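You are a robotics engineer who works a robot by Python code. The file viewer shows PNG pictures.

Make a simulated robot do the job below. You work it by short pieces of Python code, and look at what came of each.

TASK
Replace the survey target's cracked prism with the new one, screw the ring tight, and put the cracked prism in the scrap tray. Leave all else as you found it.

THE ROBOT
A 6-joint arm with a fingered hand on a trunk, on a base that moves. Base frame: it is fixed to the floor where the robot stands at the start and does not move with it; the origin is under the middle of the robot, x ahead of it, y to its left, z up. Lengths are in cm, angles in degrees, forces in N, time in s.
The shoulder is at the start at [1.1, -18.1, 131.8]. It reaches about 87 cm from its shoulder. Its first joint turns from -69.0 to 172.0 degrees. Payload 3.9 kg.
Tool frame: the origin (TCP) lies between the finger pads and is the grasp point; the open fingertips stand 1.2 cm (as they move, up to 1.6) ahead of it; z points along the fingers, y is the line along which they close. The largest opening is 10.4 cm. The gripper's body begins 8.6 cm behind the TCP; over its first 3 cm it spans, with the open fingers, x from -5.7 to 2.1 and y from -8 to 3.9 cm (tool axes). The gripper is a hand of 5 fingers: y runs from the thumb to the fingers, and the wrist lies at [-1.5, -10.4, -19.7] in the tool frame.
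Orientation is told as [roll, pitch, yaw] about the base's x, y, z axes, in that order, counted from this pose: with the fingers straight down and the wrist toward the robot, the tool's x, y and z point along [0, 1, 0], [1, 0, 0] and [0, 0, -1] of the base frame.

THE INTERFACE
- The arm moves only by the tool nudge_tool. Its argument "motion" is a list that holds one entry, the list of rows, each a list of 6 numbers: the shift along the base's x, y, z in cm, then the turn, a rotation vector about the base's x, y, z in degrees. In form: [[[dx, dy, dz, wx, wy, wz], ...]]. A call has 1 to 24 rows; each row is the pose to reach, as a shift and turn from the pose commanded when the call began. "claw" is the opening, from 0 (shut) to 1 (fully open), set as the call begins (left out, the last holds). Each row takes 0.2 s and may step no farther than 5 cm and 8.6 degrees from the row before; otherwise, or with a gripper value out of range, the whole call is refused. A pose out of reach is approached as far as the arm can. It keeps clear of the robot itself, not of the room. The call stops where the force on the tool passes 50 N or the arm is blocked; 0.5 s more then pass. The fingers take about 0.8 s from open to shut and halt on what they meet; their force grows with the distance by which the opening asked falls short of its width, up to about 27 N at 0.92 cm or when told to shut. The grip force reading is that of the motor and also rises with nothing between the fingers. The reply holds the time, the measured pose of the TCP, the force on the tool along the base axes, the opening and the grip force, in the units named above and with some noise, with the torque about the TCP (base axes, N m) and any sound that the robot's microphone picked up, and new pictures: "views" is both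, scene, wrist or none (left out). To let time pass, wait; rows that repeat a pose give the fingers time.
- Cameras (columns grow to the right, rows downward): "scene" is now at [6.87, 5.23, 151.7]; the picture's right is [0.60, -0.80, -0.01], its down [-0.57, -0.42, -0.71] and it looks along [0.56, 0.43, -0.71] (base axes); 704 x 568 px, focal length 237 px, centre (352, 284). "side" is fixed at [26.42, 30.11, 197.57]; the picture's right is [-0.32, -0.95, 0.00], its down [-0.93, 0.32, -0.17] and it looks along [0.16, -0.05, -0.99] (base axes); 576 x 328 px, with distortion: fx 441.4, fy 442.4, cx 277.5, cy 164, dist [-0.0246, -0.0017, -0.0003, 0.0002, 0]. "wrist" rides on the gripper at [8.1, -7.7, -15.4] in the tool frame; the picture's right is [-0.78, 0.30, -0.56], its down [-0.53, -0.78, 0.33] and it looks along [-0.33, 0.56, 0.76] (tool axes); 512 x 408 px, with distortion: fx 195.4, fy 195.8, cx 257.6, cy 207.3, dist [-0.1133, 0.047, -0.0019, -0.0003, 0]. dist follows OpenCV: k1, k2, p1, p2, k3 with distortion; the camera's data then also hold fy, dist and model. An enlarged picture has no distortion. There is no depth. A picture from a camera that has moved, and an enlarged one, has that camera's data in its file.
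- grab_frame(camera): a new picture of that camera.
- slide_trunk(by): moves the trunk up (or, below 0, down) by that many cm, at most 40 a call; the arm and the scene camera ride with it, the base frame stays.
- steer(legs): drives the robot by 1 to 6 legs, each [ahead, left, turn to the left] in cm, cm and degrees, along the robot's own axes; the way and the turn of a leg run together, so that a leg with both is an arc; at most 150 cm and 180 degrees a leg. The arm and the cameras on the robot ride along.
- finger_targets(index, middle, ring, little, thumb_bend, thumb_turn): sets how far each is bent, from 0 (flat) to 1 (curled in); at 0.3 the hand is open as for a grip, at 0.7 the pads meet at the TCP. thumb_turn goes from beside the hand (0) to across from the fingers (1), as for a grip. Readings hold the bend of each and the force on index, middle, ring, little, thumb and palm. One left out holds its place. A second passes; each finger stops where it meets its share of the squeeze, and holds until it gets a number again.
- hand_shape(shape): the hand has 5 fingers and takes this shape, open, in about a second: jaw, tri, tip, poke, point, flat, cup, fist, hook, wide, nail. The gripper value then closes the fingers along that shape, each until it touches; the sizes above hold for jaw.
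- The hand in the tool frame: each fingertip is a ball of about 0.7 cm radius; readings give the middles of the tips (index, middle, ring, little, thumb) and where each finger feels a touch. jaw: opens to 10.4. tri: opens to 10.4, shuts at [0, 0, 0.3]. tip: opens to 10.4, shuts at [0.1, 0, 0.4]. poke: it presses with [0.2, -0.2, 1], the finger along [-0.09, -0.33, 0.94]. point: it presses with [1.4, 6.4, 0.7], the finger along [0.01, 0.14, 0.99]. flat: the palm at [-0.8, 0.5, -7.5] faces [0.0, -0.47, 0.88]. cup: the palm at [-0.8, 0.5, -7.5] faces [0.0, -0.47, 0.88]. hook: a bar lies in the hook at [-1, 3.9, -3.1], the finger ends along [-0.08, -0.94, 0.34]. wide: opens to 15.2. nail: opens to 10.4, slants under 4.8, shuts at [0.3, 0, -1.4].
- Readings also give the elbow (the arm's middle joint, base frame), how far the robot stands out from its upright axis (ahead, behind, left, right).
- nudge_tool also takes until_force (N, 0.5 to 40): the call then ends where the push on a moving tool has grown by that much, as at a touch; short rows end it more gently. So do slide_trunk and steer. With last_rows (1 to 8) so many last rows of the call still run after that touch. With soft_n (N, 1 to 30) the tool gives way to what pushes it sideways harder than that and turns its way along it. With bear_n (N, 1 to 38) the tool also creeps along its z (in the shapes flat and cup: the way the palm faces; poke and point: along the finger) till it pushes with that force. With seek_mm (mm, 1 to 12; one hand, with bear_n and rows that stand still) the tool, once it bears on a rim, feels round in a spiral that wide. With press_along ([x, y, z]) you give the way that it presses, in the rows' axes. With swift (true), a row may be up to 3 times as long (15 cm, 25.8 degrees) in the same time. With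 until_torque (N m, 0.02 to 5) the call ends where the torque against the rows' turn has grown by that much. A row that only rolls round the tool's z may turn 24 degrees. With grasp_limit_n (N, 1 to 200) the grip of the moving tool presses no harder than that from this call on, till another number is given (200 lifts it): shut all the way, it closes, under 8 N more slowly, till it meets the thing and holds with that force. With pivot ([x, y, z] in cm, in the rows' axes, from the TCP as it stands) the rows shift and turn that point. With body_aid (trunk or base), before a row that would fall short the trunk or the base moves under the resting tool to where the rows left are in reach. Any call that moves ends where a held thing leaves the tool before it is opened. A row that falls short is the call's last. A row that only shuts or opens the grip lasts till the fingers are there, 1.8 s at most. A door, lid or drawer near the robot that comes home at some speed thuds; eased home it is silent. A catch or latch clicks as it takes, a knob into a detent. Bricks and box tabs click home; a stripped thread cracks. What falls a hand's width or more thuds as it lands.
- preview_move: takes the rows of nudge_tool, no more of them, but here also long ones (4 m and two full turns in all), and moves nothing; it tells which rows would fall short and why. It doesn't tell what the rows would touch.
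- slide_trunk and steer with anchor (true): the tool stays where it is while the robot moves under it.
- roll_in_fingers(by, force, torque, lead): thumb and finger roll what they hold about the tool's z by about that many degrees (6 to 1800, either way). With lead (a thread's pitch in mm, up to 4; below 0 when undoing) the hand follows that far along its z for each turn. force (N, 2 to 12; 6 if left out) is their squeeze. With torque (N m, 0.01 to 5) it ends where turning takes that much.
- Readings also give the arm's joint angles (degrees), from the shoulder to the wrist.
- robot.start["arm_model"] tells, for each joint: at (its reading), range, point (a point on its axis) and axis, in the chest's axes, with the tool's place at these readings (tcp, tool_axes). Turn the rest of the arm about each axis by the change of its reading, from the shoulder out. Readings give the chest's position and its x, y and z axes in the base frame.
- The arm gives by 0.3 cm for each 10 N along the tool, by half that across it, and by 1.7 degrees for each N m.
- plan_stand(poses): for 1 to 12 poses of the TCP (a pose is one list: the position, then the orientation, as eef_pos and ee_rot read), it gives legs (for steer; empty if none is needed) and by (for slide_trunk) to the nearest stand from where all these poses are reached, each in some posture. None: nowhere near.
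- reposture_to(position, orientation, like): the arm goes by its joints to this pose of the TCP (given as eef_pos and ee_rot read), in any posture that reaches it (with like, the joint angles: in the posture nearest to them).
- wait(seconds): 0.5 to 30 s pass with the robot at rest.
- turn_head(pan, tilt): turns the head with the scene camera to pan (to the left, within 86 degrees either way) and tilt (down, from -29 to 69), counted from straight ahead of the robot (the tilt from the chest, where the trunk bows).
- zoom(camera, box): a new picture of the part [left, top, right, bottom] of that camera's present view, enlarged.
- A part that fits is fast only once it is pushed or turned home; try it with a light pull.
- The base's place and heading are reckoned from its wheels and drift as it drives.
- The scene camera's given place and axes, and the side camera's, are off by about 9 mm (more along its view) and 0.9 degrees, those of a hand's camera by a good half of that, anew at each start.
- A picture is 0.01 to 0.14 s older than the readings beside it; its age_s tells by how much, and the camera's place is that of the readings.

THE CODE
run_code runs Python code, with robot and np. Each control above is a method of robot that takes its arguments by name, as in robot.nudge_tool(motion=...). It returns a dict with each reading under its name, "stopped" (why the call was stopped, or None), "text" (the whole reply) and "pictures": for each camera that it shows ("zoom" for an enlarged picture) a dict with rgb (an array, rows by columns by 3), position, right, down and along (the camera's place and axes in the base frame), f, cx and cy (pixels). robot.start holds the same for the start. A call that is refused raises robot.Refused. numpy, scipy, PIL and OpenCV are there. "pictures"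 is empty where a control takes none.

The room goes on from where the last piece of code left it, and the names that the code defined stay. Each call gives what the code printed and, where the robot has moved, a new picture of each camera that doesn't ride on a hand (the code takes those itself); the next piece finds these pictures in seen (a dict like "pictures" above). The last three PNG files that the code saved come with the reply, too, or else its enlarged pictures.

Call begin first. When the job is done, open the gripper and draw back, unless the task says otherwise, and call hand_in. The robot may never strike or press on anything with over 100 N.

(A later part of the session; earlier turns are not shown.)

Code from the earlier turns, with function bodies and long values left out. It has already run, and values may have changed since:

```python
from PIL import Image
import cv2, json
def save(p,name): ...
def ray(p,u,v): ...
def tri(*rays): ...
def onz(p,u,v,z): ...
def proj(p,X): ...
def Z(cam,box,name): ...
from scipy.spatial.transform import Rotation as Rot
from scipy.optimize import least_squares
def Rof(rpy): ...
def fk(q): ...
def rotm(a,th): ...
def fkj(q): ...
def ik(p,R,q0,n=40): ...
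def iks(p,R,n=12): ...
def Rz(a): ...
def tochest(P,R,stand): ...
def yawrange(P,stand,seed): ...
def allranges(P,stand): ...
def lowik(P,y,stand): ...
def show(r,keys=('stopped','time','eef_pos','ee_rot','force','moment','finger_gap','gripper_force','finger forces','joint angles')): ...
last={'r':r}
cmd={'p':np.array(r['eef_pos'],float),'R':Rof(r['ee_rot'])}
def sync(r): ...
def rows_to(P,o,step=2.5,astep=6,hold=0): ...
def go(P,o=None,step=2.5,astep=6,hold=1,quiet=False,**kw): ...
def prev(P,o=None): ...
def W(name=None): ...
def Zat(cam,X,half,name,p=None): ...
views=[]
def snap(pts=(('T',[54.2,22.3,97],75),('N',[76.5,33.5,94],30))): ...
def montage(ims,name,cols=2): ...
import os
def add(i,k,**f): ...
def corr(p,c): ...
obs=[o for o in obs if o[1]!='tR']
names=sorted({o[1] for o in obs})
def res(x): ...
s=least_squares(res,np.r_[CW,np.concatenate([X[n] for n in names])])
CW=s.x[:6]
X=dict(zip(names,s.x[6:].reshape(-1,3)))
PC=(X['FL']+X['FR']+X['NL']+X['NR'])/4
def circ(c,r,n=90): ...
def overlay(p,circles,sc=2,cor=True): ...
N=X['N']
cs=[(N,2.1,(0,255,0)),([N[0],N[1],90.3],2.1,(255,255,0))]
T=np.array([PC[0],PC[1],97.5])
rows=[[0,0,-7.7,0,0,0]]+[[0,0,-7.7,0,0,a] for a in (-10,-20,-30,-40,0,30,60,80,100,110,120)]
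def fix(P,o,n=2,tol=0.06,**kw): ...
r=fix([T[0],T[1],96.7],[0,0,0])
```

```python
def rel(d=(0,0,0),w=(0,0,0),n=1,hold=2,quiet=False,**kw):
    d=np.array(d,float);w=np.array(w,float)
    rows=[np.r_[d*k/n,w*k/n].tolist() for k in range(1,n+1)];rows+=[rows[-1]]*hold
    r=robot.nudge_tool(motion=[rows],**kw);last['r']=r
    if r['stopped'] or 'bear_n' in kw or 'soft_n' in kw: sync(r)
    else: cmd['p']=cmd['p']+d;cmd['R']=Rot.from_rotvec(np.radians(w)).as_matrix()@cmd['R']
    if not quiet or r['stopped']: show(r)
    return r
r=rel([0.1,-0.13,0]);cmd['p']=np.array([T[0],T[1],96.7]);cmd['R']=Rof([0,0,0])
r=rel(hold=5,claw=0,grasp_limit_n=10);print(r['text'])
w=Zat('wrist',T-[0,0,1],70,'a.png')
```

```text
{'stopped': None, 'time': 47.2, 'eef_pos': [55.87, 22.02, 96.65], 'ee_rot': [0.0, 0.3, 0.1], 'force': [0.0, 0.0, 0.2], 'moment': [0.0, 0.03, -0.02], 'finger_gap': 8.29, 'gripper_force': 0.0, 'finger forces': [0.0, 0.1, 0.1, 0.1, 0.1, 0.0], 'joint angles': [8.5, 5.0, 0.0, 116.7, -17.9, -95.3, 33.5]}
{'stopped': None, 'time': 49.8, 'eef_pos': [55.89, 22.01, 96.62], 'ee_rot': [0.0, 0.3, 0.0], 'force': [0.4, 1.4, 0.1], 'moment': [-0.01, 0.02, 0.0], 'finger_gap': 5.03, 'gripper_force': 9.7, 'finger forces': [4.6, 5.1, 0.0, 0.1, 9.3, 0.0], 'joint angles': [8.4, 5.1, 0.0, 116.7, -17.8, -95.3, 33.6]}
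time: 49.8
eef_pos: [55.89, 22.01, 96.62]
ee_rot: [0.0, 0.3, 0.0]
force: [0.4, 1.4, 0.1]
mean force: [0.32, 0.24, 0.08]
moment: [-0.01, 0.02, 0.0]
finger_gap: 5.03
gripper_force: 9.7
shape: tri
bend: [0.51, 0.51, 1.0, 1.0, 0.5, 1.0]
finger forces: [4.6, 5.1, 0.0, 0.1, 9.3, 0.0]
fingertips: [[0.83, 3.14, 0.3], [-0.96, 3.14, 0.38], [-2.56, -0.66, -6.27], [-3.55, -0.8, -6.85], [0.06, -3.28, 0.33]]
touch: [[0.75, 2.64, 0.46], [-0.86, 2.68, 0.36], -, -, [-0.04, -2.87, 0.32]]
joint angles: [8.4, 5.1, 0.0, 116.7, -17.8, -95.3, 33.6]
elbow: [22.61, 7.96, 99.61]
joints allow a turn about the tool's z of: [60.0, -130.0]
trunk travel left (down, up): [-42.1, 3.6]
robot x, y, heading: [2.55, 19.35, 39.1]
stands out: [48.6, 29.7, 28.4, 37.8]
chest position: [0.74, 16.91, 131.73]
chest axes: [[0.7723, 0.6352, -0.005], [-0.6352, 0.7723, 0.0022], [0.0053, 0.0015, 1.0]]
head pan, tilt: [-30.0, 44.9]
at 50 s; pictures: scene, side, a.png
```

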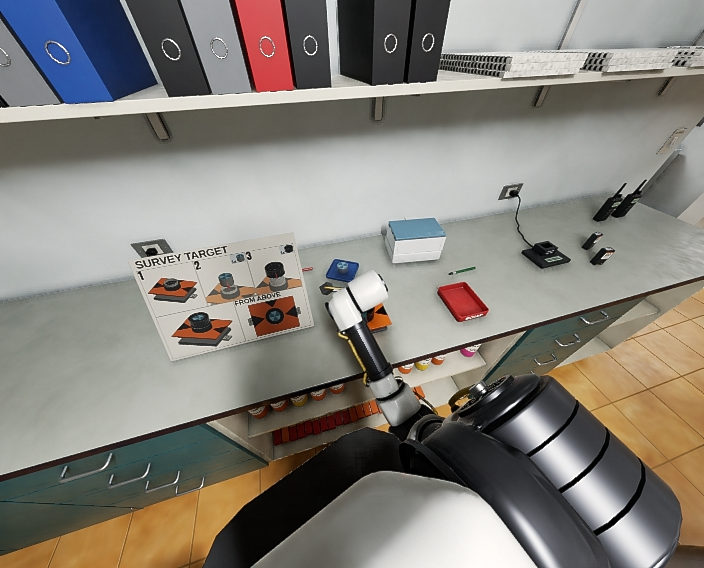

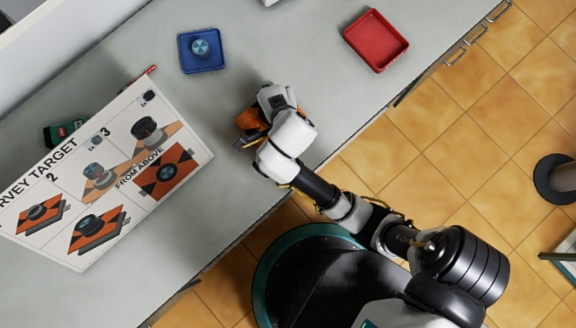

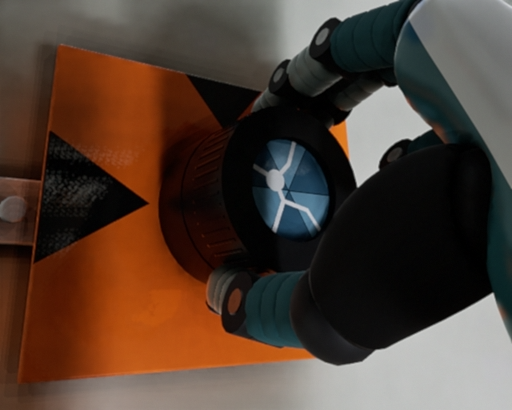

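```python
r=rel(hold=3,claw=0,grasp_limit_n=27)
for k in range(4):
    r=rel(w=[0,0,5],n=2,hold=2,until_torque=1.5);print(r['fingertips'])
    if r['stopped']:break
print(r['text'])
w=Zat('wrist',T-[0,0,1],70,'a.png')
```

```text
{'stopped': None, 'time': 50.7, 'eef_pos': [55.9, 21.88, 96.56], 'ee_rot': [-0.1, 0.4, 0.0], 'force': [1.0, 2.3, 0.0], 'moment': [0.03, 0.06, -0.08], 'finger_gap': 4.43, 'gripper_force': 26.7, 'finger forces': [12.9, 13.4, 0.1, 0.0, 25.3, 0.1], 'joint angles': [8.5, 5.1, 0.0, 116.7, -17.8, -95.4, 33.6]}
{'stopped': None, 'time': 51.6, 'eef_pos': [56.07, 21.72, 96.65], 'ee_rot': [0.1, 0.4, 4.7], 'force': [2.9, 0.4, -0.2], 'moment': [0.01, 0.09, -0.33], 'finger_gap': 4.43, 'gripper_force': 27.1, 'finger forces': [14.3, 14.0, 0.1, 0.1, 25.7, 0.0], 'joint angles': [7.5, 7.0, 0.0, 118.2, -13.7, -94.5, 30.8]}
[[0.79, 3.06, 0.43], [-0.9, 3.1, 0.37], [-2.51, -0.43, -6.48], [-3.68, -0.63, -6.94], [0.4, -3.27, 0.26]]
{'stopped': None, 'time': 52.5, 'eef_pos': [55.92, 21.87, 96.67], 'ee_rot': [-0.2, 0.1, 9.6], 'force': [2.5, 0.3, -0.3], 'moment': [-0.01, 0.07, -0.34], 'finger_gap': 4.4, 'gripper_force': 27.1, 'finger forces': [14.3, 15.3, 0.0, 0.0, 27.0, 0.0], 'joint angles': [6.4, 9.0, 0.0, 119.5, -9.6, -93.5, 28.1]}
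[[0.79, 3.06, 0.43], [-0.9, 3.1, 0.37], [-2.5, -0.32, -6.62], [-3.64, -0.55, -7.07], [0.3, -3.18, 0.38]]
{'stopped': None, 'time': 53.4, 'eef_pos': [56.02, 21.97, 96.72], 'ee_rot': [0.0, 0.2, 15.0], 'force': [-0.7, 2.5, -0.4], 'moment': [0.01, -0.02, -0.23], 'finger_gap': 4.36, 'gripper_force': 26.9, 'finger forces': [12.4, 15.2, 0.0, 0.1, 27.6, 0.0], 'joint angles': [5.7, 11.8, 0.0, 120.4, -4.1, -92.5, 25.6]}
[[0.96, 3.15, 0.38], [-0.9, 3.1, 0.37], [-2.5, -0.32, -6.62], [-3.64, -0.55, -7.07], [-0.12, -3.23, 0.3]]
{'stopped': None, 'time': 54.3, 'eef_pos': [55.98, 22.02, 96.73], 'ee_rot': [0.1, 0.2, 19.9], 'force': [-1.0, 4.3, -0.7], 'moment': [0.03, -0.02, -0.15], 'finger_gap': 4.29, 'gripper_force': 27.1, 'finger forces': [12.1, 15.1, 0.1, 0.1, 27.0, 0.0], 'joint angles': [4.8, 14.5, 0.0, 121.4, 1.0, -91.5, 23.3]}
[[0.96, 2.96, 0.32], [-0.84, 3.22, 0.44], [-2.5, -0.32, -6.62], [-3.64, -0.55, -7.07], [-0.3, -3.2, 0.22]]
time: 54.3
eef_pos: [55.98, 22.02, 96.73]
ee_rot: [0.1, 0.2, 19.9]
force: [-1.0, 4.3, -0.7]
mean force: [-0.8, 4.3, 0.11]
moment: [0.03, -0.02, -0.15]
finger_gap: 4.29
gripper_force: 27.1
shape: tri
bend: [0.52, 0.51, 1.0, 1.0, 0.58, 1.0]
finger forces: [12.1, 15.1, 0.1, 0.1, 27.0, 0.0]
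fingertips: [[0.96, 2.96, 0.32], [-0.84, 3.22, 0.44], [-2.5, -0.32, -6.62], [-3.64, -0.55, -7.07], [-0.3, -3.2, 0.22]]
touch: [[0.79, 2.59, 0.4], [-0.79, 2.81, 0.41], -, -, [-0.29, -2.78, 0.2]]
joint angles: [4.8, 14.5, 0.0, 121.4, 1.0, -91.5, 23.3]
elbow: [24.56, 2.4, 100.08]
joints allow a turn about the tool's z of: [80.0, -110.0]
trunk travel left (down, up): [-42.1, 3.6]
robot x, y, heading: [2.55, 19.35, 39.1]
stands out: [49.4, 29.7, 28.4, 38.0]
chest position: [0.69, 16.79, 131.8]
chest axes: [[0.7723, 0.6353, -0.0051], [-0.6353, 0.7723, 0.0019], [0.0051, 0.0018, 1.0]]
head pan, tilt: [-30.0, 44.9]
at 54 s; pictures: scene, side, a.png
```

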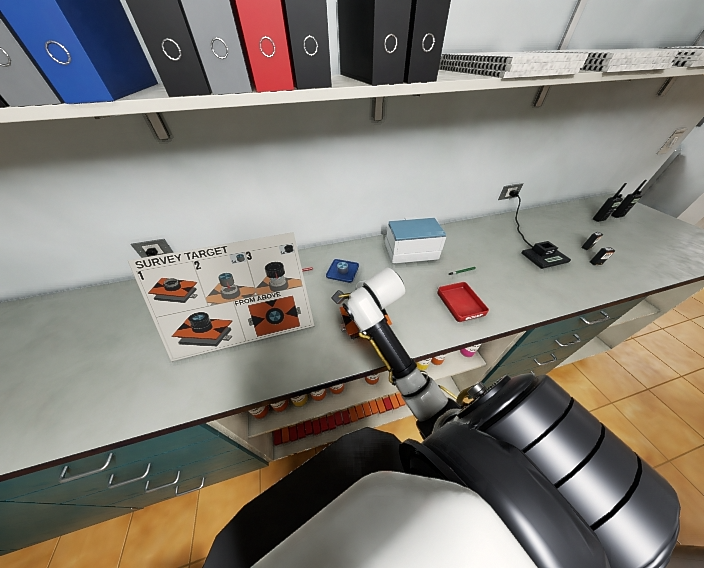

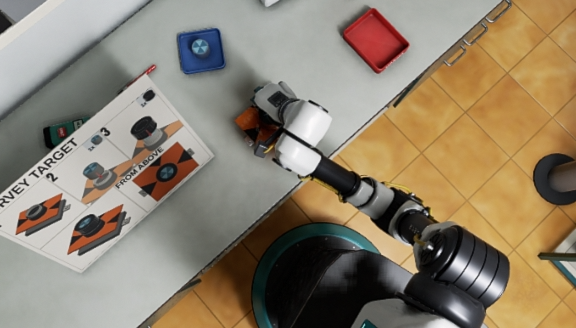

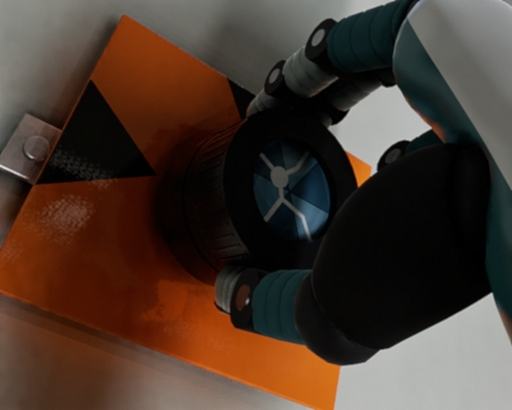

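```python
def mf(r): return r.get('mean force',r['force'])
def brief(r): print(r['stopped'],'p',r['eef_pos'],'rot',r['ee_rot'],'F',mf(r),'M',r['moment'],'gap',r['finger_gap'],'ff',r['finger forces'])
r=rel(hold=2,claw=0,grasp_limit_n=14,quiet=True);brief(r)
for k in range(4):
    r=rel([0,0,0.015],w=[0,0,20],n=4,hold=2,until_torque=0.8,quiet=True);brief(r)
    if r['stopped']:break
print(r['text'])
w=Zat('wrist',T-[0,0,1],70,'a.png')
c=Zat('scene',T-[0,0,1],22,'b.png')
```

```text
None p [56.03, 21.98, 96.74] rot [0.0, 0.3, 20.2] F [-0.44, 3.98, 0.08] M [0.03, -0.07, 0.04] gap 4.61 ff [7.6, 7.9, 0.1, 0.0, 14.2, 0.0]
None p [56.01, 21.84, 96.59] rot [0.0, 0.1, 40.2] F [2.22, 3.16, 0.21] M [0.04, -0.02, -0.01] gap 4.72 ff [7.6, 9.3, 0.1, 0.1, 12.7, 0.0]
None p [56.03, 21.82, 96.62] rot [0.1, 0.2, 59.7] F [0.64, 3.94, -0.47] M [0.05, -0.02, -0.04] gap 4.8 ff [8.1, 8.4, 0.0, 0.0, 13.1, 0.1]
None p [55.97, 21.81, 96.6] rot [0.0, 0.0, 80.3] F [0.11, 2.71, 0.12] M [-0.02, 0.01, -0.01] gap 4.8 ff [7.9, 9.3, 0.0, 0.0, 13.9, 0.0]
None p [55.79, 21.75, 96.68] rot [0.0, -0.1, 99.9] F [-0.42, 1.84, 0.14] M [-0.02, 0.02, 0.01] gap 4.8 ff [7.8, 8.4, 0.0, 0.1, 13.3, 0.0]
time: 61.0
eef_pos: [55.79, 21.75, 96.68]
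ee_rot: [0.0, -0.1, 99.9]
force: [-1.1, 2.8, 0.0]
mean force: [-0.42, 1.84, 0.14]
moment: [-0.02, 0.02, 0.01]
finger_gap: 4.8
gripper_force: 13.7
shape: tri
bend: [0.51, 0.51, 1.0, 1.0, 0.52, 1.0]
finger forces: [7.8, 8.4, 0.0, 0.1, 13.3, 0.0]
fingertips: [[0.89, 3.14, 0.43], [-0.84, 3.22, 0.44], [-2.5, -0.32, -6.62], [-3.64, -0.55, -7.07], [0.0, -3.33, 0.29]]
touch: [[0.69, 2.66, 0.33], [-0.81, 2.8, 0.39], -, -, [-0.11, -2.76, 0.33]]
joint angles: [10.9, 42.9, 0.0, 109.0, 72.9, -87.0, -41.5]
elbow: [35.06, -7.32, 108.88]
joints allow a turn about the tool's z of: [160.0, -30.0]
trunk travel left (down, up): [-42.1, 3.6]
robot x, y, heading: [2.55, 19.35, 39.1]
stands out: [49.6, 29.7, 28.4, 48.4]
chest position: [0.73, 16.7, 131.8]
chest axes: [[0.7723, 0.6352, -0.0051], [-0.6352, 0.7723, 0.0031], [0.0059, 0.0009, 1.0]]
head pan, tilt: [-30.0, 44.9]
at 61 s; pictures: scene, side, a.png, b.png
```

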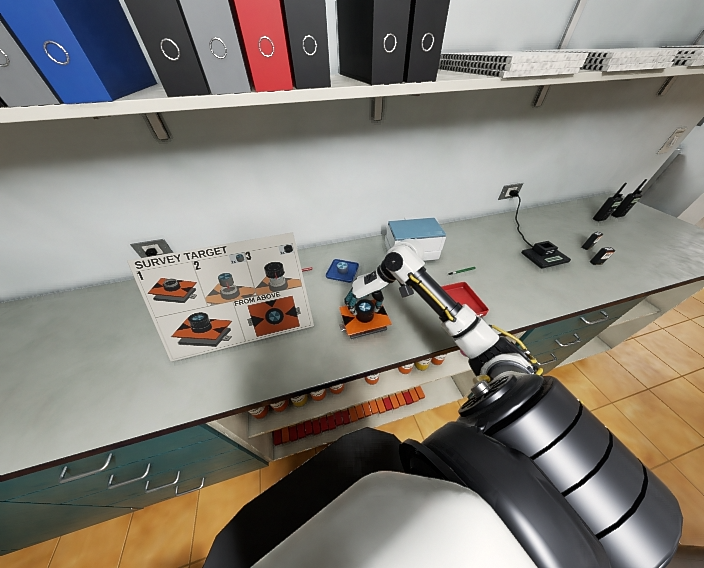

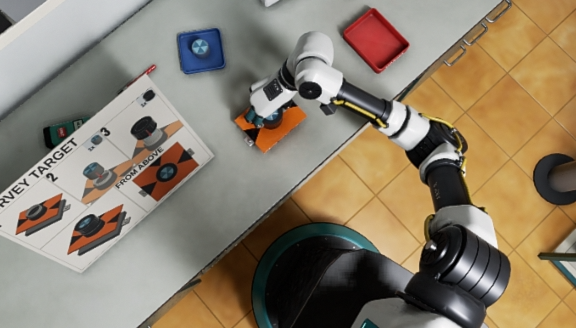

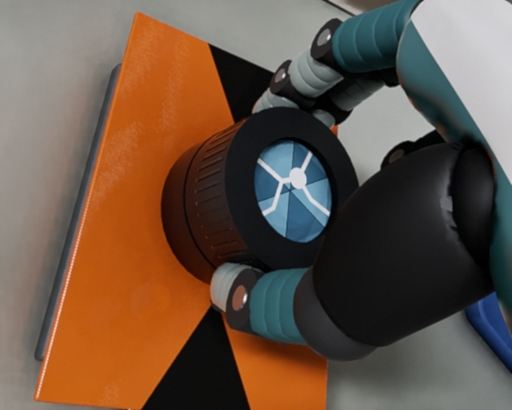

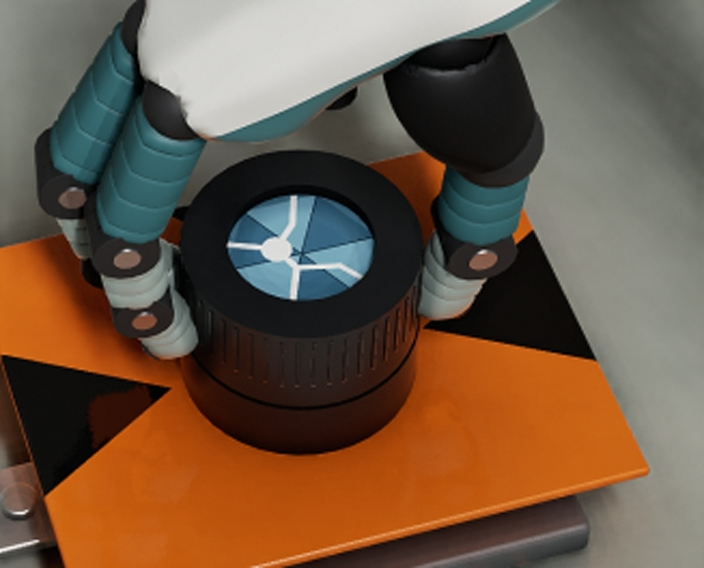

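```python
total=100
ref_c=c
def pulltest(dz=0.3):
    z0=last['r']['eef_pos'][2]
    r=rel([0,0,dz],n=2,hold=3,quiet=True);f=mf(r)[2];z1=r['eef_pos'][2]
    print('pull: dz',round(z1-z0,2),'F',mf(r))
    return f
def unstroke(z,rise=0.08):
    global total
    rel(hold=3,claw=0.75,quiet=True)
    go([TC[0],TC[1],z],[0,0,0],astep=8,hold=2,quiet=True)
    r=rel(hold=4,claw=0,grasp_limit_n=12,quiet=True);brief(r)
    r=rel([0,0,rise],w=[0,0,100],n=16,hold=2,until_torque=0.6,quiet=True);brief(r)
    total+=100
    return r
TC=np.array([56.04,21.87])
f=pulltest();rel([0,0,-0.3],quiet=True)
ims=[]
for k in range(2):
    r=unstroke(96.8+0.08*k)
    if r['stopped']:break
    f=pulltest()
    ims.append(Zat('scene',T-[0,0,1],22,'b.png')['rgb'])
    if f>-1.5: print('free?');break
    rel([0,0,-0.3],quiet=True)
montage(ims,'b.png');print(total)
```

```text
pull: dz 0.04 F [-1.08, 1.04, -3.82]
None p [55.95, 21.97, 96.8] rot [-0.1, 0.2, 0.4] F [0.85, -0.06, -0.03] M [-0.02, -0.03, -0.02] gap 4.9 ff [5.8, 6.7, 0.1, 0.0, 10.8, 0.0]
None p [55.91, 21.8, 96.84] rot [0.0, 0.0, 99.9] F [0.91, 1.44, -0.36] M [-0.04, -0.01, -0.07] gap 4.83 ff [5.7, 7.5, 0.1, 0.1, 10.6, 0.1]
pull: dz 0.14 F [-0.55, 1.56, -4.65]
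None p [55.81, 21.78, 96.99] rot [0.0, 0.2, 0.4] F [0.43, -0.28, 0.37] M [-0.02, 0.0, 0.01] gap 4.9 ff [5.9, 6.1, 0.0, 0.0, 11.1, 0.0]
None p [55.98, 21.83, 96.87] rot [-0.3, 0.2, 100.4] F [3.46, -1.01, 1.32] M [-0.05, -0.05, -0.02] gap 4.85 ff [5.5, 6.4, 0.0, 0.0, 12.4, 0.0]
pull: dz 0.16 F [1.47, -0.12, -4.72]
300
at 89 s; pictures: scene, side, b.png
```

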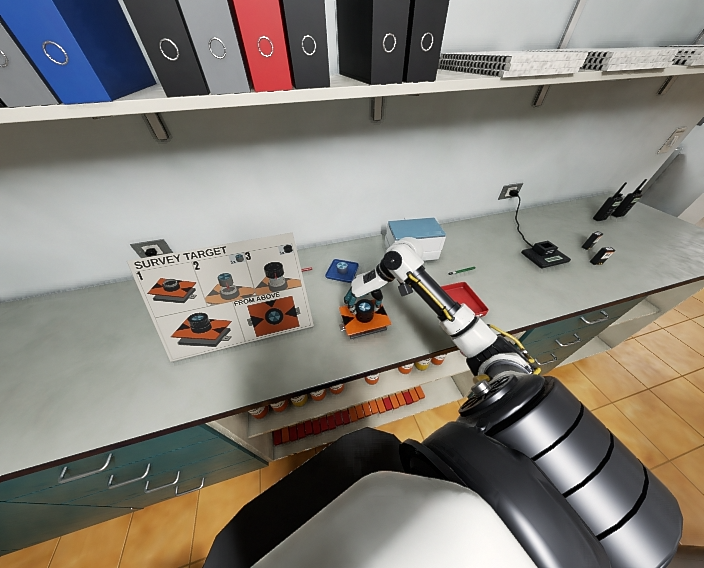

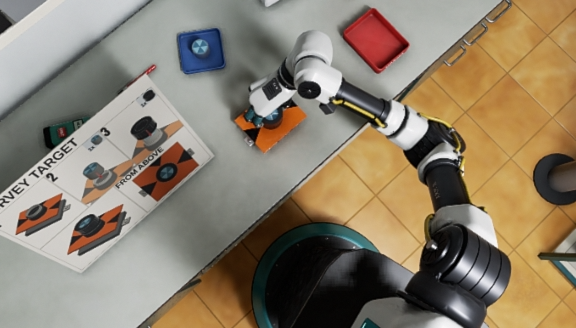

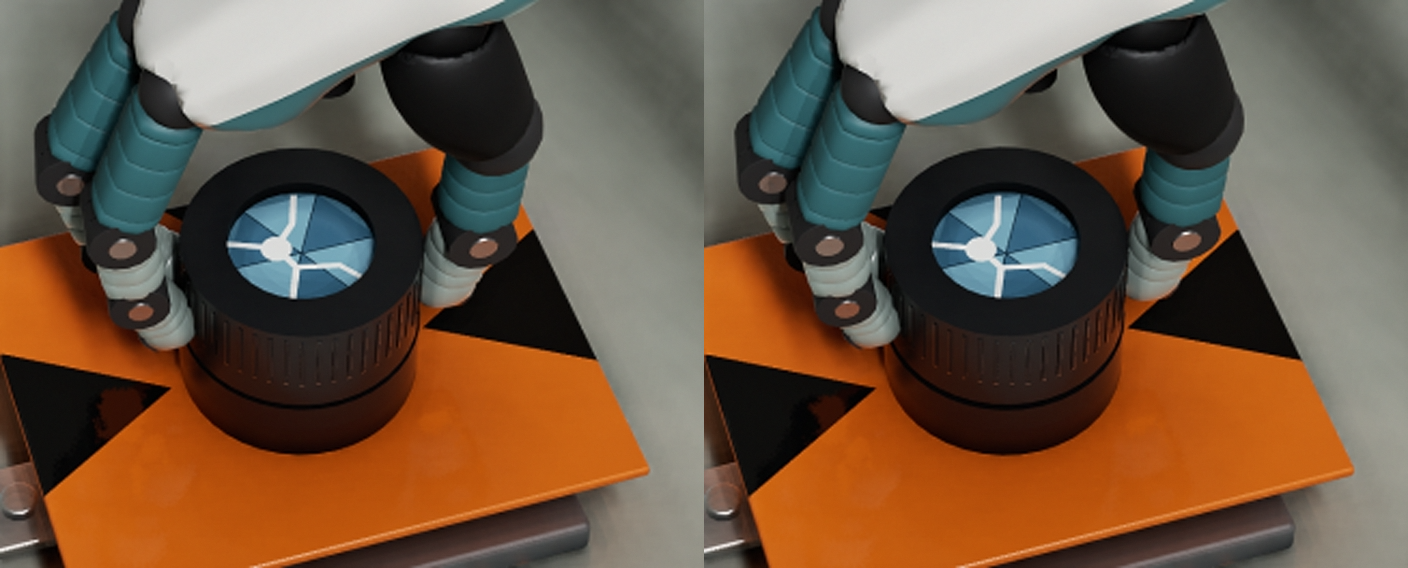

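```python
ims=[];free=False
for k in range(4):
    r=unstroke(96.85+0.04*k,rise=0.05)
    if r['stopped']:break
    f=pulltest()
    ims.append(Zat('scene',T-[0,0,1],22,'b.png')['rgb'][100:500,100:550])
    if f>-1.5: print('free?');free=True;break
    rel([0,0,-0.3],quiet=True)
montage(ims,'b.png');print(total)
```

```text
None p [55.87, 21.88, 96.8] rot [-0.1, 0.1, 0.2] F [0.5, -0.07, 0.13] M [0.03, -0.05, 0.0] gap 4.95 ff [5.6, 5.8, 0.0, 0.1, 10.8, 0.1]
None p [55.94, 21.87, 96.88] rot [-0.4, 0.0, 99.9] F [1.23, -0.49, 0.51] M [-0.04, 0.01, -0.04] gap 4.87 ff [5.4, 6.2, 0.1, 0.0, 11.8, 0.0]
pull: dz -0.05 F [-0.11, 1.48, -3.87]
None p [55.88, 21.87, 96.81] rot [-0.1, 0.4, 0.1] F [0.86, -0.21, 0.02] M [0.0, -0.04, 0.01] gap 4.96 ff [5.7, 6.8, 0.0, 0.1, 10.7, 0.0]
None p [55.91, 21.87, 97.01] rot [0.0, 0.0, 99.9] F [0.72, 1.81, -0.24] M [0.01, -0.03, -0.04] gap 4.89 ff [6.3, 6.7, 0.0, 0.0, 10.8, 0.1]
pull: dz -0.07 F [0.8, 0.9, -4.08]
None p [55.96, 21.9, 96.74] rot [-0.2, 0.3, 0.1] F [1.11, -0.07, 0.12] M [-0.01, 0.0, 0.03] gap 4.87 ff [6.2, 6.5, 0.0, 0.0, 10.2, 0.0]
None p [55.94, 21.97, 96.92] rot [0.0, 0.0, 99.9] F [-0.37, -0.75, 0.04] M [0.0, -0.02, -0.05] gap 4.79 ff [5.5, 5.8, 0.0, 0.1, 11.5, 0.0]
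pull: dz 0.04 F [-1.35, 1.68, -4.81]
None p [55.92, 21.83, 96.95] rot [-0.2, 0.3, 0.0] F [0.94, -0.19, 0.08] M [0.01, 0.02, -0.03] gap 4.86 ff [6.6, 6.1, 0.0, 0.0, 10.8, 0.0]
None p [56.01, 21.88, 97.07] rot [0.0, -0.1, 100.3] F [2.57, 1.99, -0.43] M [-0.01, -0.01, -0.03] gap 4.82 ff [5.8, 7.1, 0.2, 0.1, 10.8, 0.0]
pull: dz 0.05 F [1.25, 0.8, -3.53]
700
at 142 s; pictures: scene, side, b.png
```

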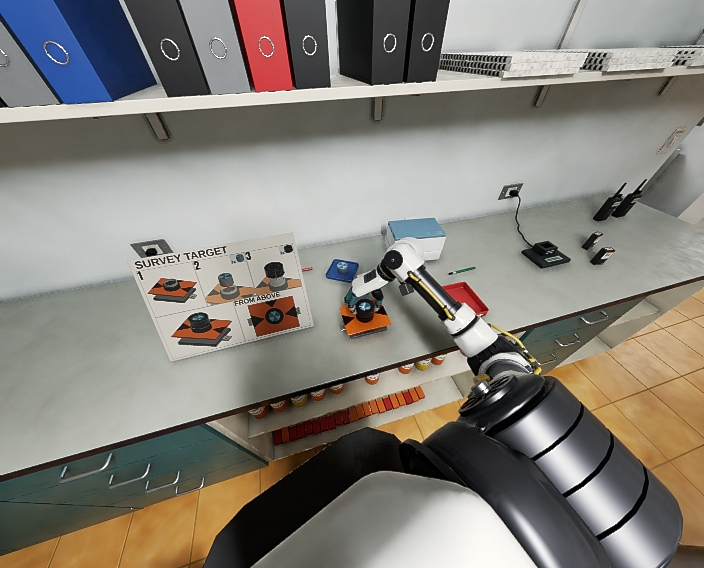

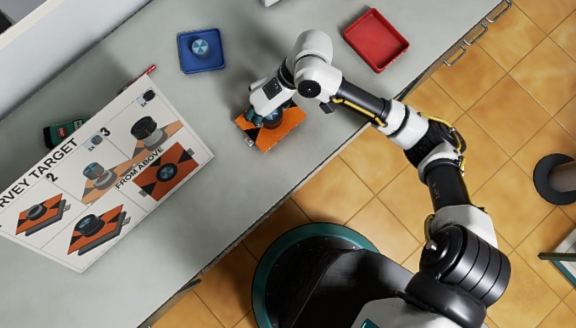

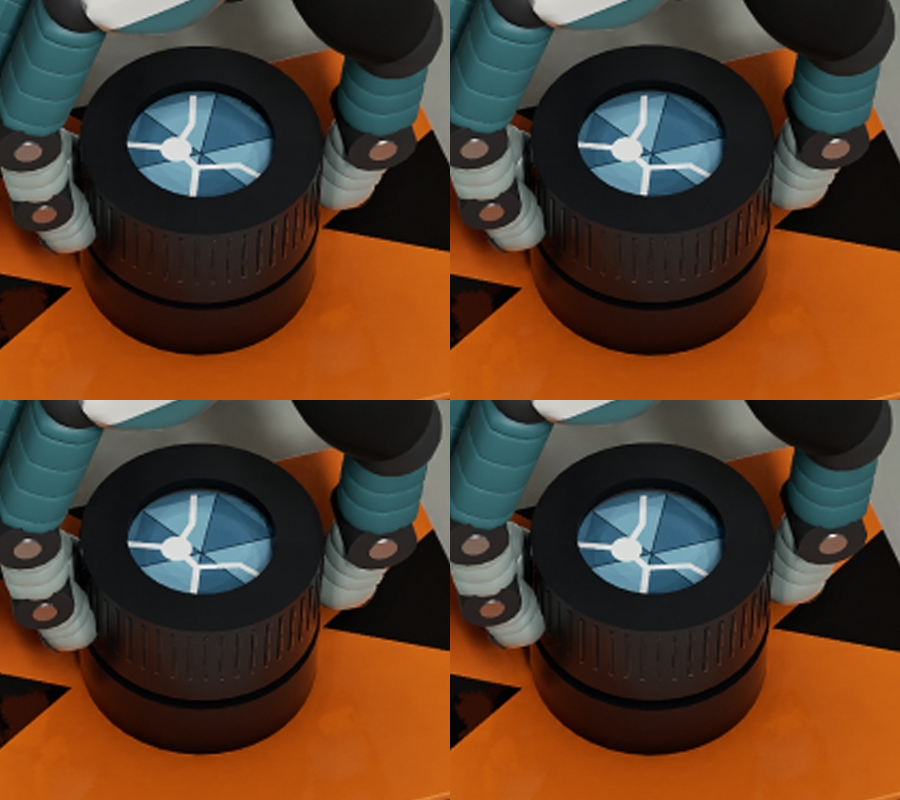

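```python
ims=[];free=False
for k in range(4):
    r=unstroke(97.0+0.04*k,rise=0.05)
    if r['stopped']:break
    f=pulltest()
    ims.append(Zat('scene',T-[0,0,1],22,'b.png')['rgb'][100:500,100:550])
    if f>-1.5: print('free?');free=True;break
    rel([0,0,-0.3],quiet=True)
montage(ims,'b.png');print(total)
```

```text
None p [55.99, 21.96, 96.93] rot [0.1, 0.3, 0.4] F [0.09, 0.05, -0.09] M [0.0, 0.01, -0.02] gap 4.98 ff [4.8, 5.8, 0.2, 0.0, 11.3, 0.0]
None p [55.94, 21.8, 96.94] rot [-0.3, -0.2, 100.2] F [-0.47, 2.14, -0.18] M [-0.01, 0.02, -0.07] gap 4.92 ff [6.1, 7.2, 0.0, 0.1, 10.5, 0.0]
pull: dz 0.03 F [0.43, 3.23, -5.51]
None p [55.81, 21.79, 97.05] rot [-0.4, 0.3, 0.1] F [0.42, -0.1, -0.01] M [0.02, 0.0, 0.02] gap 5.01 ff [5.6, 6.0, 0.0, 0.0, 11.5, 0.0]
None p [56.1, 21.77, 97.03] rot [-0.3, 0.0, 100.1] F [2.67, -1.49, -0.04] M [-0.07, -0.01, -0.04] gap 4.96 ff [4.5, 6.5, 0.0, 0.0, 12.6, 0.1]
pull: dz 0.12 F [1.42, -1.6, -5.39]
None p [55.92, 21.83, 97.23] rot [-0.1, 0.2, 0.0] F [0.89, -0.23, 0.09] M [0.01, 0.0, 0.02] gap 4.92 ff [6.1, 6.6, 0.0, 0.1, 10.9, 0.0]
None p [55.94, 21.74, 97.25] rot [0.1, -0.1, 100.0] F [1.31, 0.09, 1.49] M [0.02, 0.03, -0.01] gap 4.89 ff [5.7, 6.4, 0.0, 0.0, 11.4, 0.0]
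pull: dz 0.05 F [2.25, 2.35, -3.9]
None p [55.85, 21.7, 97.2] rot [0.0, 0.4, 0.1] F [0.58, -0.24, 0.06] M [-0.04, 0.03, -0.03] gap 4.99 ff [5.4, 6.6, 0.0, 0.0, 10.8, 0.1]
None p [55.97, 21.91, 97.17] rot [-0.3, 0.2, 100.3] F [3.03, -0.37, 0.0] M [0.02, -0.04, -0.03] gap 4.91 ff [4.4, 6.5, 0.1, 0.0, 11.1, 0.0]
pull: dz 0.18 F [1.8, -0.71, -0.51]
free?
1100
at 195 s; pictures: scene, side, b.png
```

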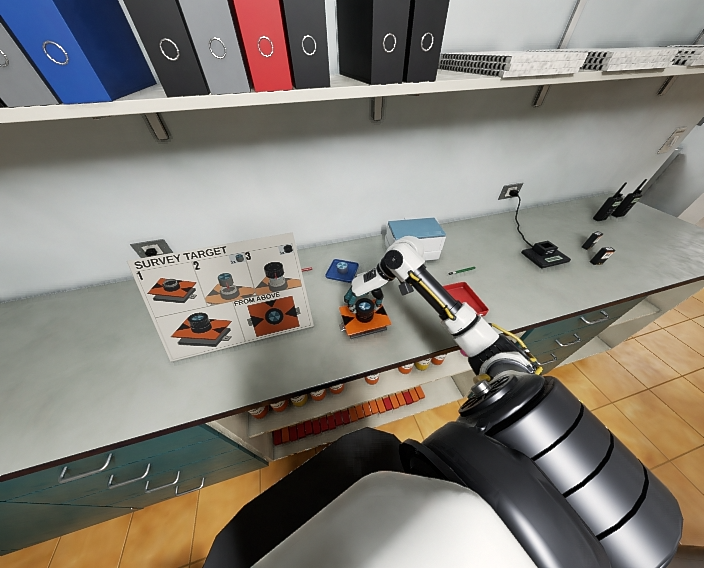

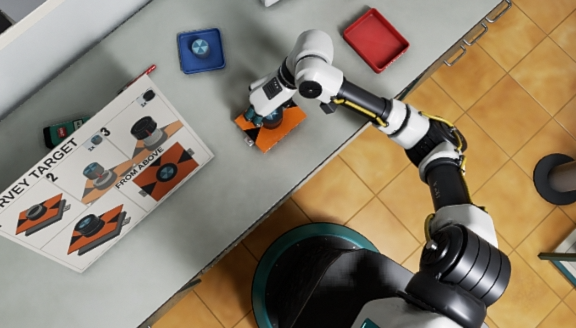

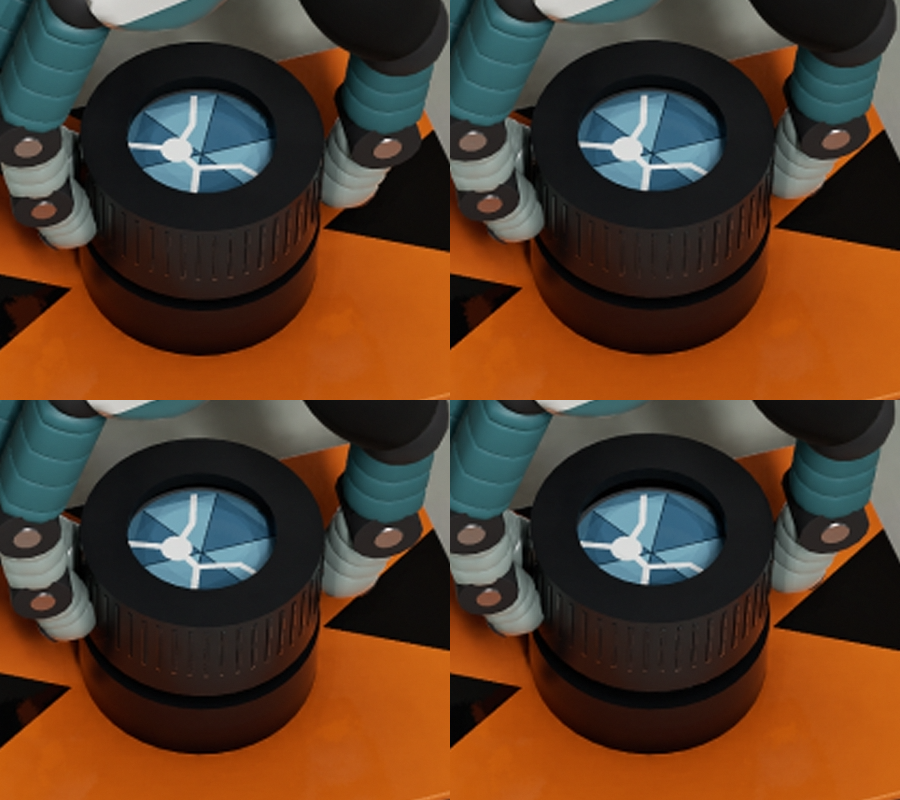

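```python
ring_free_pose=(last['r']['eef_pos'],cmd['p'].copy());print(ring_free_pose)
for k in range(4):
    r=rel([0,0,0.6],n=2,hold=2,until_force=4,quiet=True);brief(r)
    if r['stopped']:break
if not r['stopped']:
    r=rel([0,0,2],n=3,hold=2,until_force=4,quiet=True);brief(r)
c=Zat('scene',T+[0,0,1],26,'a.png')
w=Zat('wrist',T+[0,0,1],70,'b.png')
```

```text
([55.99, 21.77, 97.35], array([56.04, 21.87, 97.47]))
None p [55.97, 21.73, 98.12] rot [-0.3, 0.1, 100.1] F [-0.06, 0.16, -0.43] M [-0.01, -0.03, 0.0] gap 4.89 ff [5.7, 6.0, 0.1, 0.0, 11.3, 0.0]
None p [55.93, 21.9, 98.78] rot [-0.3, 0.1, 100.1] F [-0.05, 0.3, -0.2] M [-0.02, 0.02, -0.01] gap 4.88 ff [5.9, 6.0, 0.0, 0.1, 11.2, 0.0]
None p [55.85, 21.72, 99.29] rot [-0.3, 0.1, 100.1] F [-0.47, -0.09, -0.11] M [-0.01, -0.02, 0.02] gap 4.87 ff [5.6, 5.9, 0.0, 0.1, 11.3, 0.1]
None p [55.95, 21.69, 99.89] rot [-0.3, 0.1, 100.1] F [-0.29, -0.21, -0.82] M [0.0, -0.04, 0.02] gap 4.87 ff [5.7, 6.1, 0.0, 0.1, 11.4, 0.0]
None p [56.01, 21.71, 101.84] rot [-0.3, 0.1, 100.1] F [0.01, 0.03, -0.36] M [-0.02, 0.01, -0.02] gap 4.87 ff [5.7, 5.9, 0.1, 0.1, 11.2, 0.1]
at 201 s; pictures: scene, side, a.png, b.png
```

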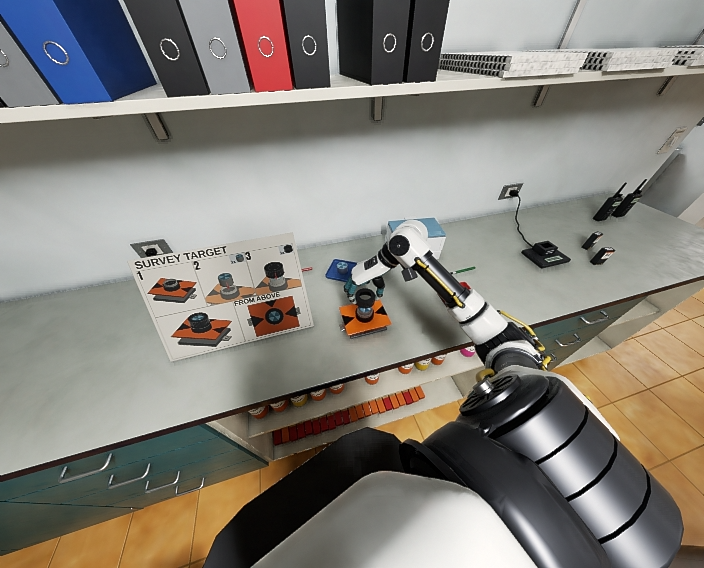

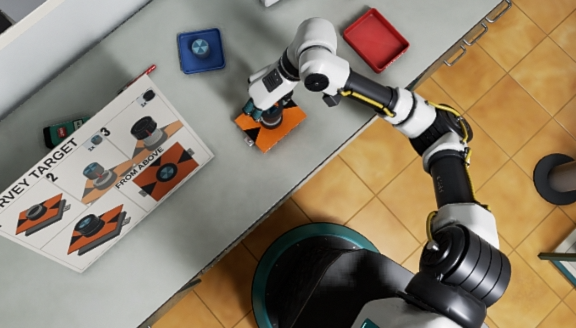

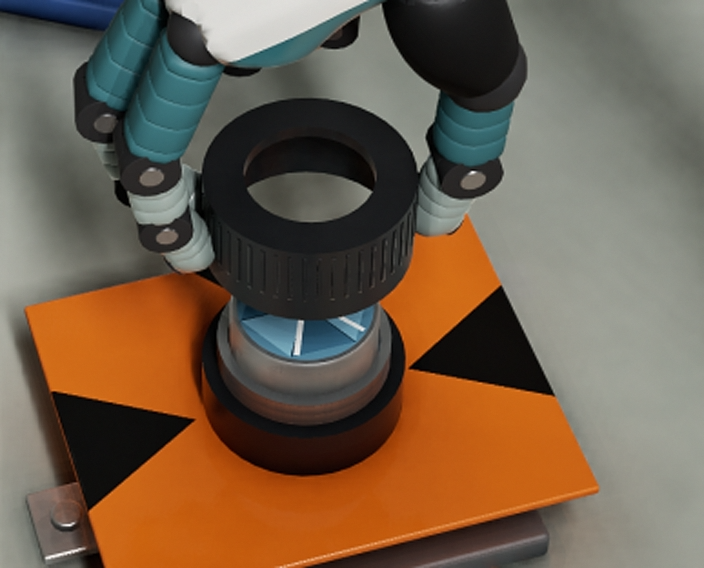

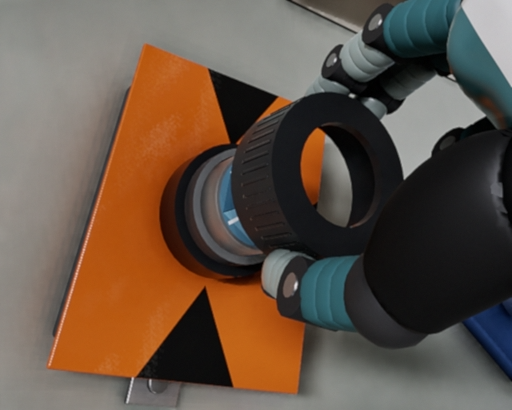

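```python
sc=seen['scene'];sd=seen['side']
print('check',proj(sc,X['NL']),proj(sd,X['NL']))
for uv in [(393,264),(439,259),(438,288),(465,283),(488,312),(458,322),(325,277),(351,282)]: print(uv,onz(sc,*uv,90))
for P,o in [([69,14,103],[0,0,50]),([69,14,91.5],[0,0,50]),([62.5,7,91.5],[0,0,30]),([62.5,7,103],[0,0,30]),([70,22,91.5],[0,0,70])]:
    print(P);prev(P,o)
```

```text
check [350.18 336.35] [264.25 148.2 ]
(393, 264) [85.94 15.23 90.  ]
(439, 259) [92.18 -3.21 90.  ]
(438, 288) [75.21 -1.36 90.  ]
(465, 283) [ 79.45 -11.39  90.  ]
(488, 312) [ 66.68 -16.59  90.  ]
(458, 322) [60.93 -6.3  90.  ]
(325, 277) [74.14 40.24 90.  ]
(351, 282) [73.1 30.1 90. ]
[69, 14, 103]
every row is in reach
fingertips at the last pose, as now bent (base frame): [[70.2, 16.9, 102.6], [71.6, 15.8, 102.6], [70.4, 12.0, 109.5], [71.4, 11.2, 110.1], [66.7, 11.4, 102.7]]
[69, 14, 91.5]
every row is in reach
fingertips at the last pose, as now bent (base frame): [[70.2, 16.9, 91.1], [71.6, 15.8, 91.1], [70.4, 12.0, 98.0], [71.4, 11.2, 98.6], [66.7, 11.4, 91.2]]
[62.5, 7, 91.5]
every row is in reach
fingertips at the last pose, as now bent (base frame): [[64.7, 9.3, 91.1], [65.6, 7.7, 91.1], [63.2, 4.5, 98.0], [63.8, 3.5, 98.6], [59.5, 5.3, 91.2]]
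[62.5, 7, 103]
would fall short: row 4, 5, 6, 7, 8, 9 (row 4: the arm can't take that pose from this posture; short by 1.2 cm and 4.0 degrees; the last pose is in reach with the trunk moved by -35.0 cm; with body_aid the robot looks for a place from which the rows are in reach)
fingertips at the last pose, as now bent (base frame): [[64.7, 9.3, 102.6], [65.6, 7.7, 102.6], [63.2, 4.5, 109.5], [63.8, 3.5, 110.1], [59.5, 5.3, 102.7]]
[70, 22, 91.5]
every row is in reach
fingertips at the last pose, as now bent (base frame): [[70.1, 25.2, 91.1], [71.8, 24.6, 91.1], [72.0, 20.6, 98.0], [73.1, 20.2, 98.6], [68.7, 18.8, 91.2]]
at 201 s; pictures: scene, side
```

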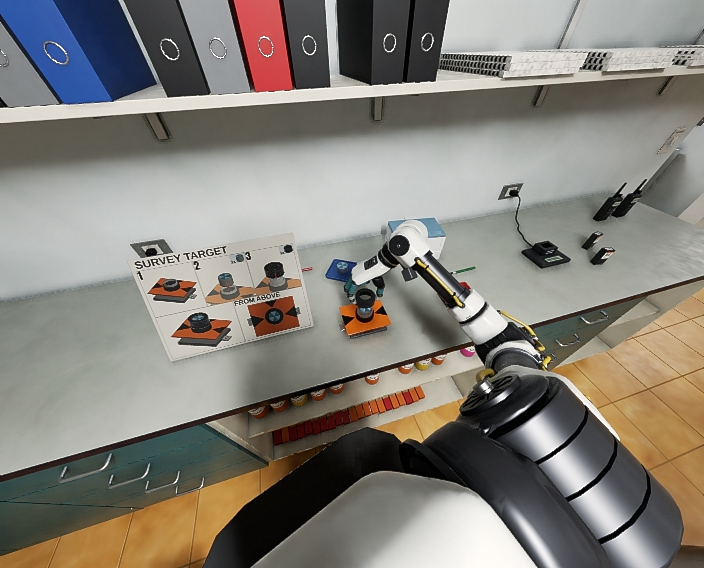

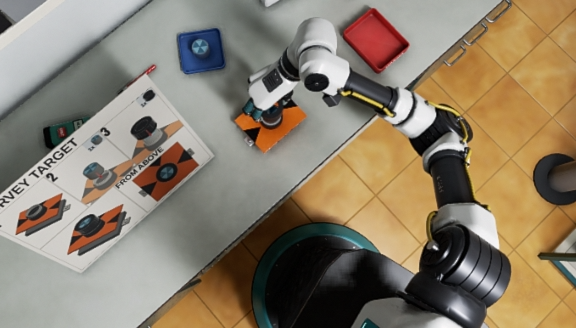

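```python
RS=np.array([71.5,20.0])
r=go([RS[0],RS[1],102],[0,0,55],step=2,astep=5)
r=go([RS[0],RS[1],93.2],[0,0,55],step=2,until_force=4)
c=Zat('scene',[RS[0],RS[1],92],30,'a.png')
for k in range(8):
    if r['stopped']:break
    r=rel([0,0,-0.3],n=2,hold=2,until_force=2.5,quiet=True);brief(r)
    if mf(r)[2]>1.0:break
w=Zat('wrist',[RS[0],RS[1],91],70,'b.png')
```

```text
{'stopped': None, 'time': 202.9, 'eef_pos': [71.47, 20.02, 102.14], 'ee_rot': [-0.1, 0.1, 55.2], 'force': [0.1, 0.7, -1.0], 'moment': [0.02, 0.0, 0.01], 'finger_gap': 4.87, 'gripper_force': 12.1, 'finger forces': [5.7, 5.8, 0.1, 0.0, 11.2, 0.0], 'joint angles': [28.7, 38.4, 0.0, 90.2, 47.7, -82.8, -13.9]}
{'stopped': None, 'time': 206.8, 'eef_pos': [71.41, 20.09, 93.2], 'ee_rot': [-0.2, 0.2, 55.3], 'force': [0.3, 0.6, -0.2], 'moment': [0.0, 0.01, 0.01], 'finger_gap': 4.93, 'gripper_force': 11.8, 'finger forces': [6.2, 6.0, 0.0, 0.1, 11.1, 0.0], 'joint angles': [23.7, 34.0, 0.0, 82.8, 44.7, -72.5, -20.3]}
None p [71.35, 20.06, 93.0] rot [-0.1, 0.1, 55.3] F [-0.07, -0.16, -0.49] M [0.0, 0.02, 0.04] gap 4.88 ff [5.7, 6.9, 0.0, 0.1, 11.2, 0.1]
None p [71.4, 19.94, 92.69] rot [-0.2, 0.1, 55.3] F [0.21, 0.03, -0.46] M [0.0, 0.02, -0.01] gap 4.88 ff [5.8, 6.6, 0.1, 0.0, 10.9, 0.1]
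None p [71.42, 19.9, 92.25] rot [-0.1, 0.1, 55.3] F [0.0, 0.09, -0.5] M [0.03, -0.01, -0.04] gap 4.86 ff [6.1, 6.7, 0.0, 0.0, 11.2, 0.0]
None p [71.32, 19.81, 92.08] rot [-0.1, 0.1, 55.3] F [0.34, -0.13, -0.34] M [0.0, -0.02, -0.01] gap 4.88 ff [6.0, 6.6, 0.0, 0.0, 11.2, 0.0]
None p [71.33, 19.9, 91.81] rot [-0.1, 0.1, 55.3] F [-0.52, -0.15, -0.38] M [0.03, 0.0, -0.02] gap 4.88 ff [6.0, 6.6, 0.0, 0.1, 11.2, 0.0]
None p [71.35, 19.96, 91.6] rot [-0.2, 0.1, 55.3] F [0.06, 0.16, -0.71] M [0.0, -0.01, -0.01] gap 4.88 ff [6.1, 6.5, 0.1, 0.0, 11.1, 0.0]
{'stopped': "stopped in row 4: the force on the tool changed by as much as was asked; the commanded pose now lies on the row's line, as far along as the tool got", 'time': 214.8, 'eef_pos': [71.49, 19.78, 91.35], 'ee_rot': [-0.1, 0.1, 55.3], 'force': [-0.4, 0.6, 0.9], 'moment': [0.03, -0.02, 0.01], 'finger_gap': 4.88, 'gripper_force': 12.3, 'finger forces': [6.1, 6.9, 0.0, 0.0, 11.4, 0.1], 'joint angles': [23.1, 33.2, 0.0, 80.2, 44.6, -70.0, -22.2]}
stopped in row 4: the force on the tool changed by as much as was asked; the commanded pose now lies on the row's line, as far along as the tool got p [71.49, 19.78, 91.35] rot [-0.1, 0.1, 55.3] F [0.48, -0.18, 1.39] M [0.03, -0.02, 0.01] gap 4.88 ff [6.1, 6.9, 0.0, 0.0, 11.4, 0.1]
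at 215 s; pictures: scene, side, a.png, b.png
```

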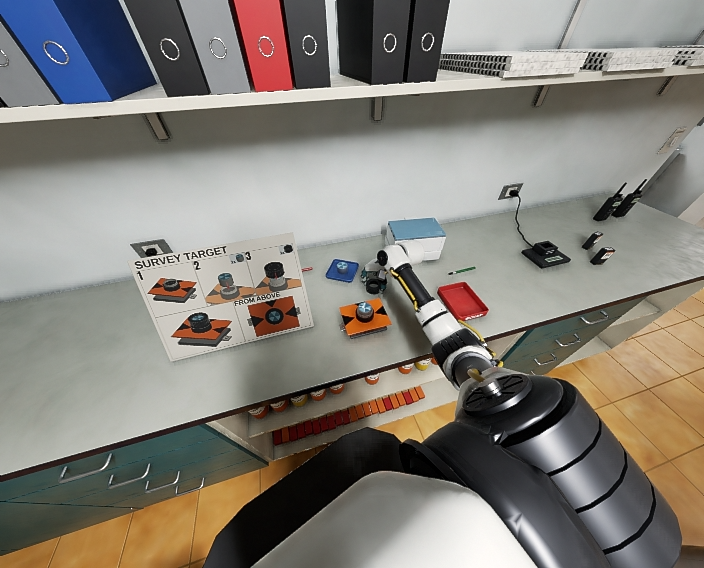

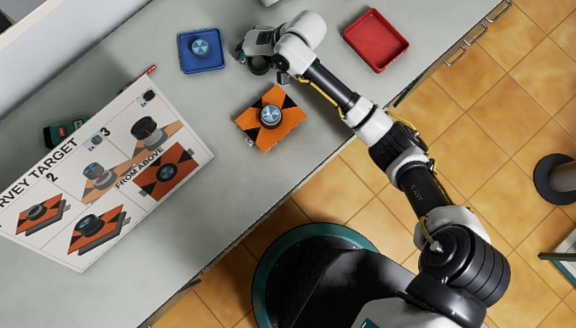

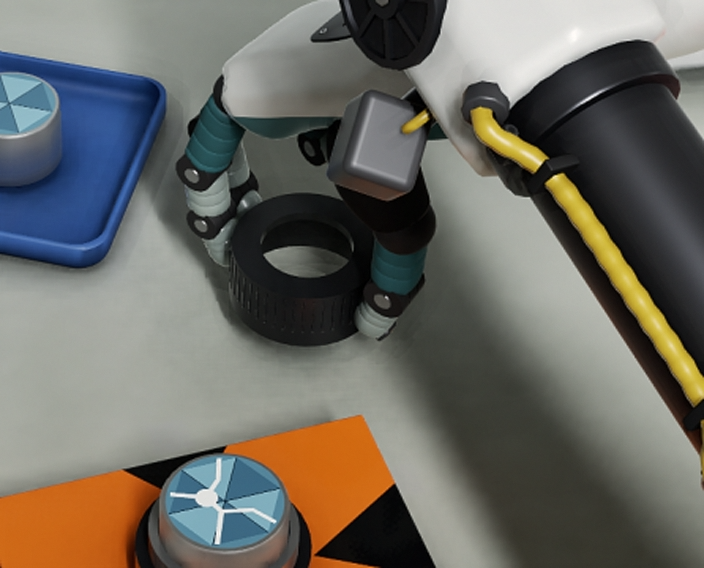

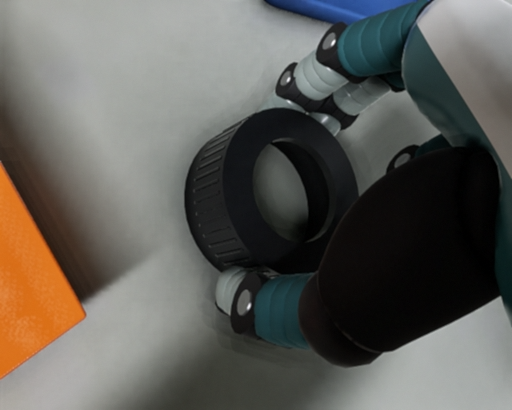

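```python
ring_put=np.array(last['r']['eef_pos'])
r=rel(hold=4,claw=0.72,quiet=True);brief(r)
r=go([ring_put[0],ring_put[1],102],[0,0,55],step=2,quiet=True)
wr=Zat('wrist',[ring_put[0],ring_put[1],91],50,'tmp.png')
r=go([TC[0],TC[1],102],[0,0,90],step=2.5,hold=2)
w=Zat('wrist',[TC[0],TC[1],96],45,'tmp.png')
c=Zat('scene',[TC[0],TC[1],96],14,'a.png')
os.remove('tmp.png')
cs=[([PC[0],PC[1],97.2],2.1,(0,255,0)),([PC[0],PC[1],95.8],2.45,(255,0,0)),([PC[0],PC[1],94.8],2.87,(0,255,255))]
Image.fromarray(overlay(w,cs)).save('b.png')
cs=[([ring_put[0],ring_put[1],92.1],2.87,(0,255,0)),([ring_put[0],ring_put[1],89.6],2.87,(0,255,255))]
Image.fromarray(overlay(wr,cs)).save('c.png')
```

```text
None p [71.52, 19.76, 91.34] rot [-0.1, 0.1, 55.3] F [-0.15, -0.05, 0.33] M [-0.02, 0.02, 0.01] gap 7.45 ff [0.0, 0.0, 0.0, 0.0, 0.1, 0.0]
{'stopped': None, 'time': 221.1, 'eef_pos': [55.9, 22.02, 101.91], 'ee_rot': [-0.3, 0.0, 90.1], 'force': [-0.7, -1.0, 0.4], 'moment': [0.01, 0.0, -0.03], 'finger_gap': 7.45, 'gripper_force': 0.1, 'finger forces': [0.1, 0.0, 0.0, 0.0, 0.0, 0.1], 'joint angles': [11.1, 48.5, 0.0, 116.7, 72.3, -84.1, -25.4]}
at 221 s; pictures: scene, side, a.png, b.png, c.png
```

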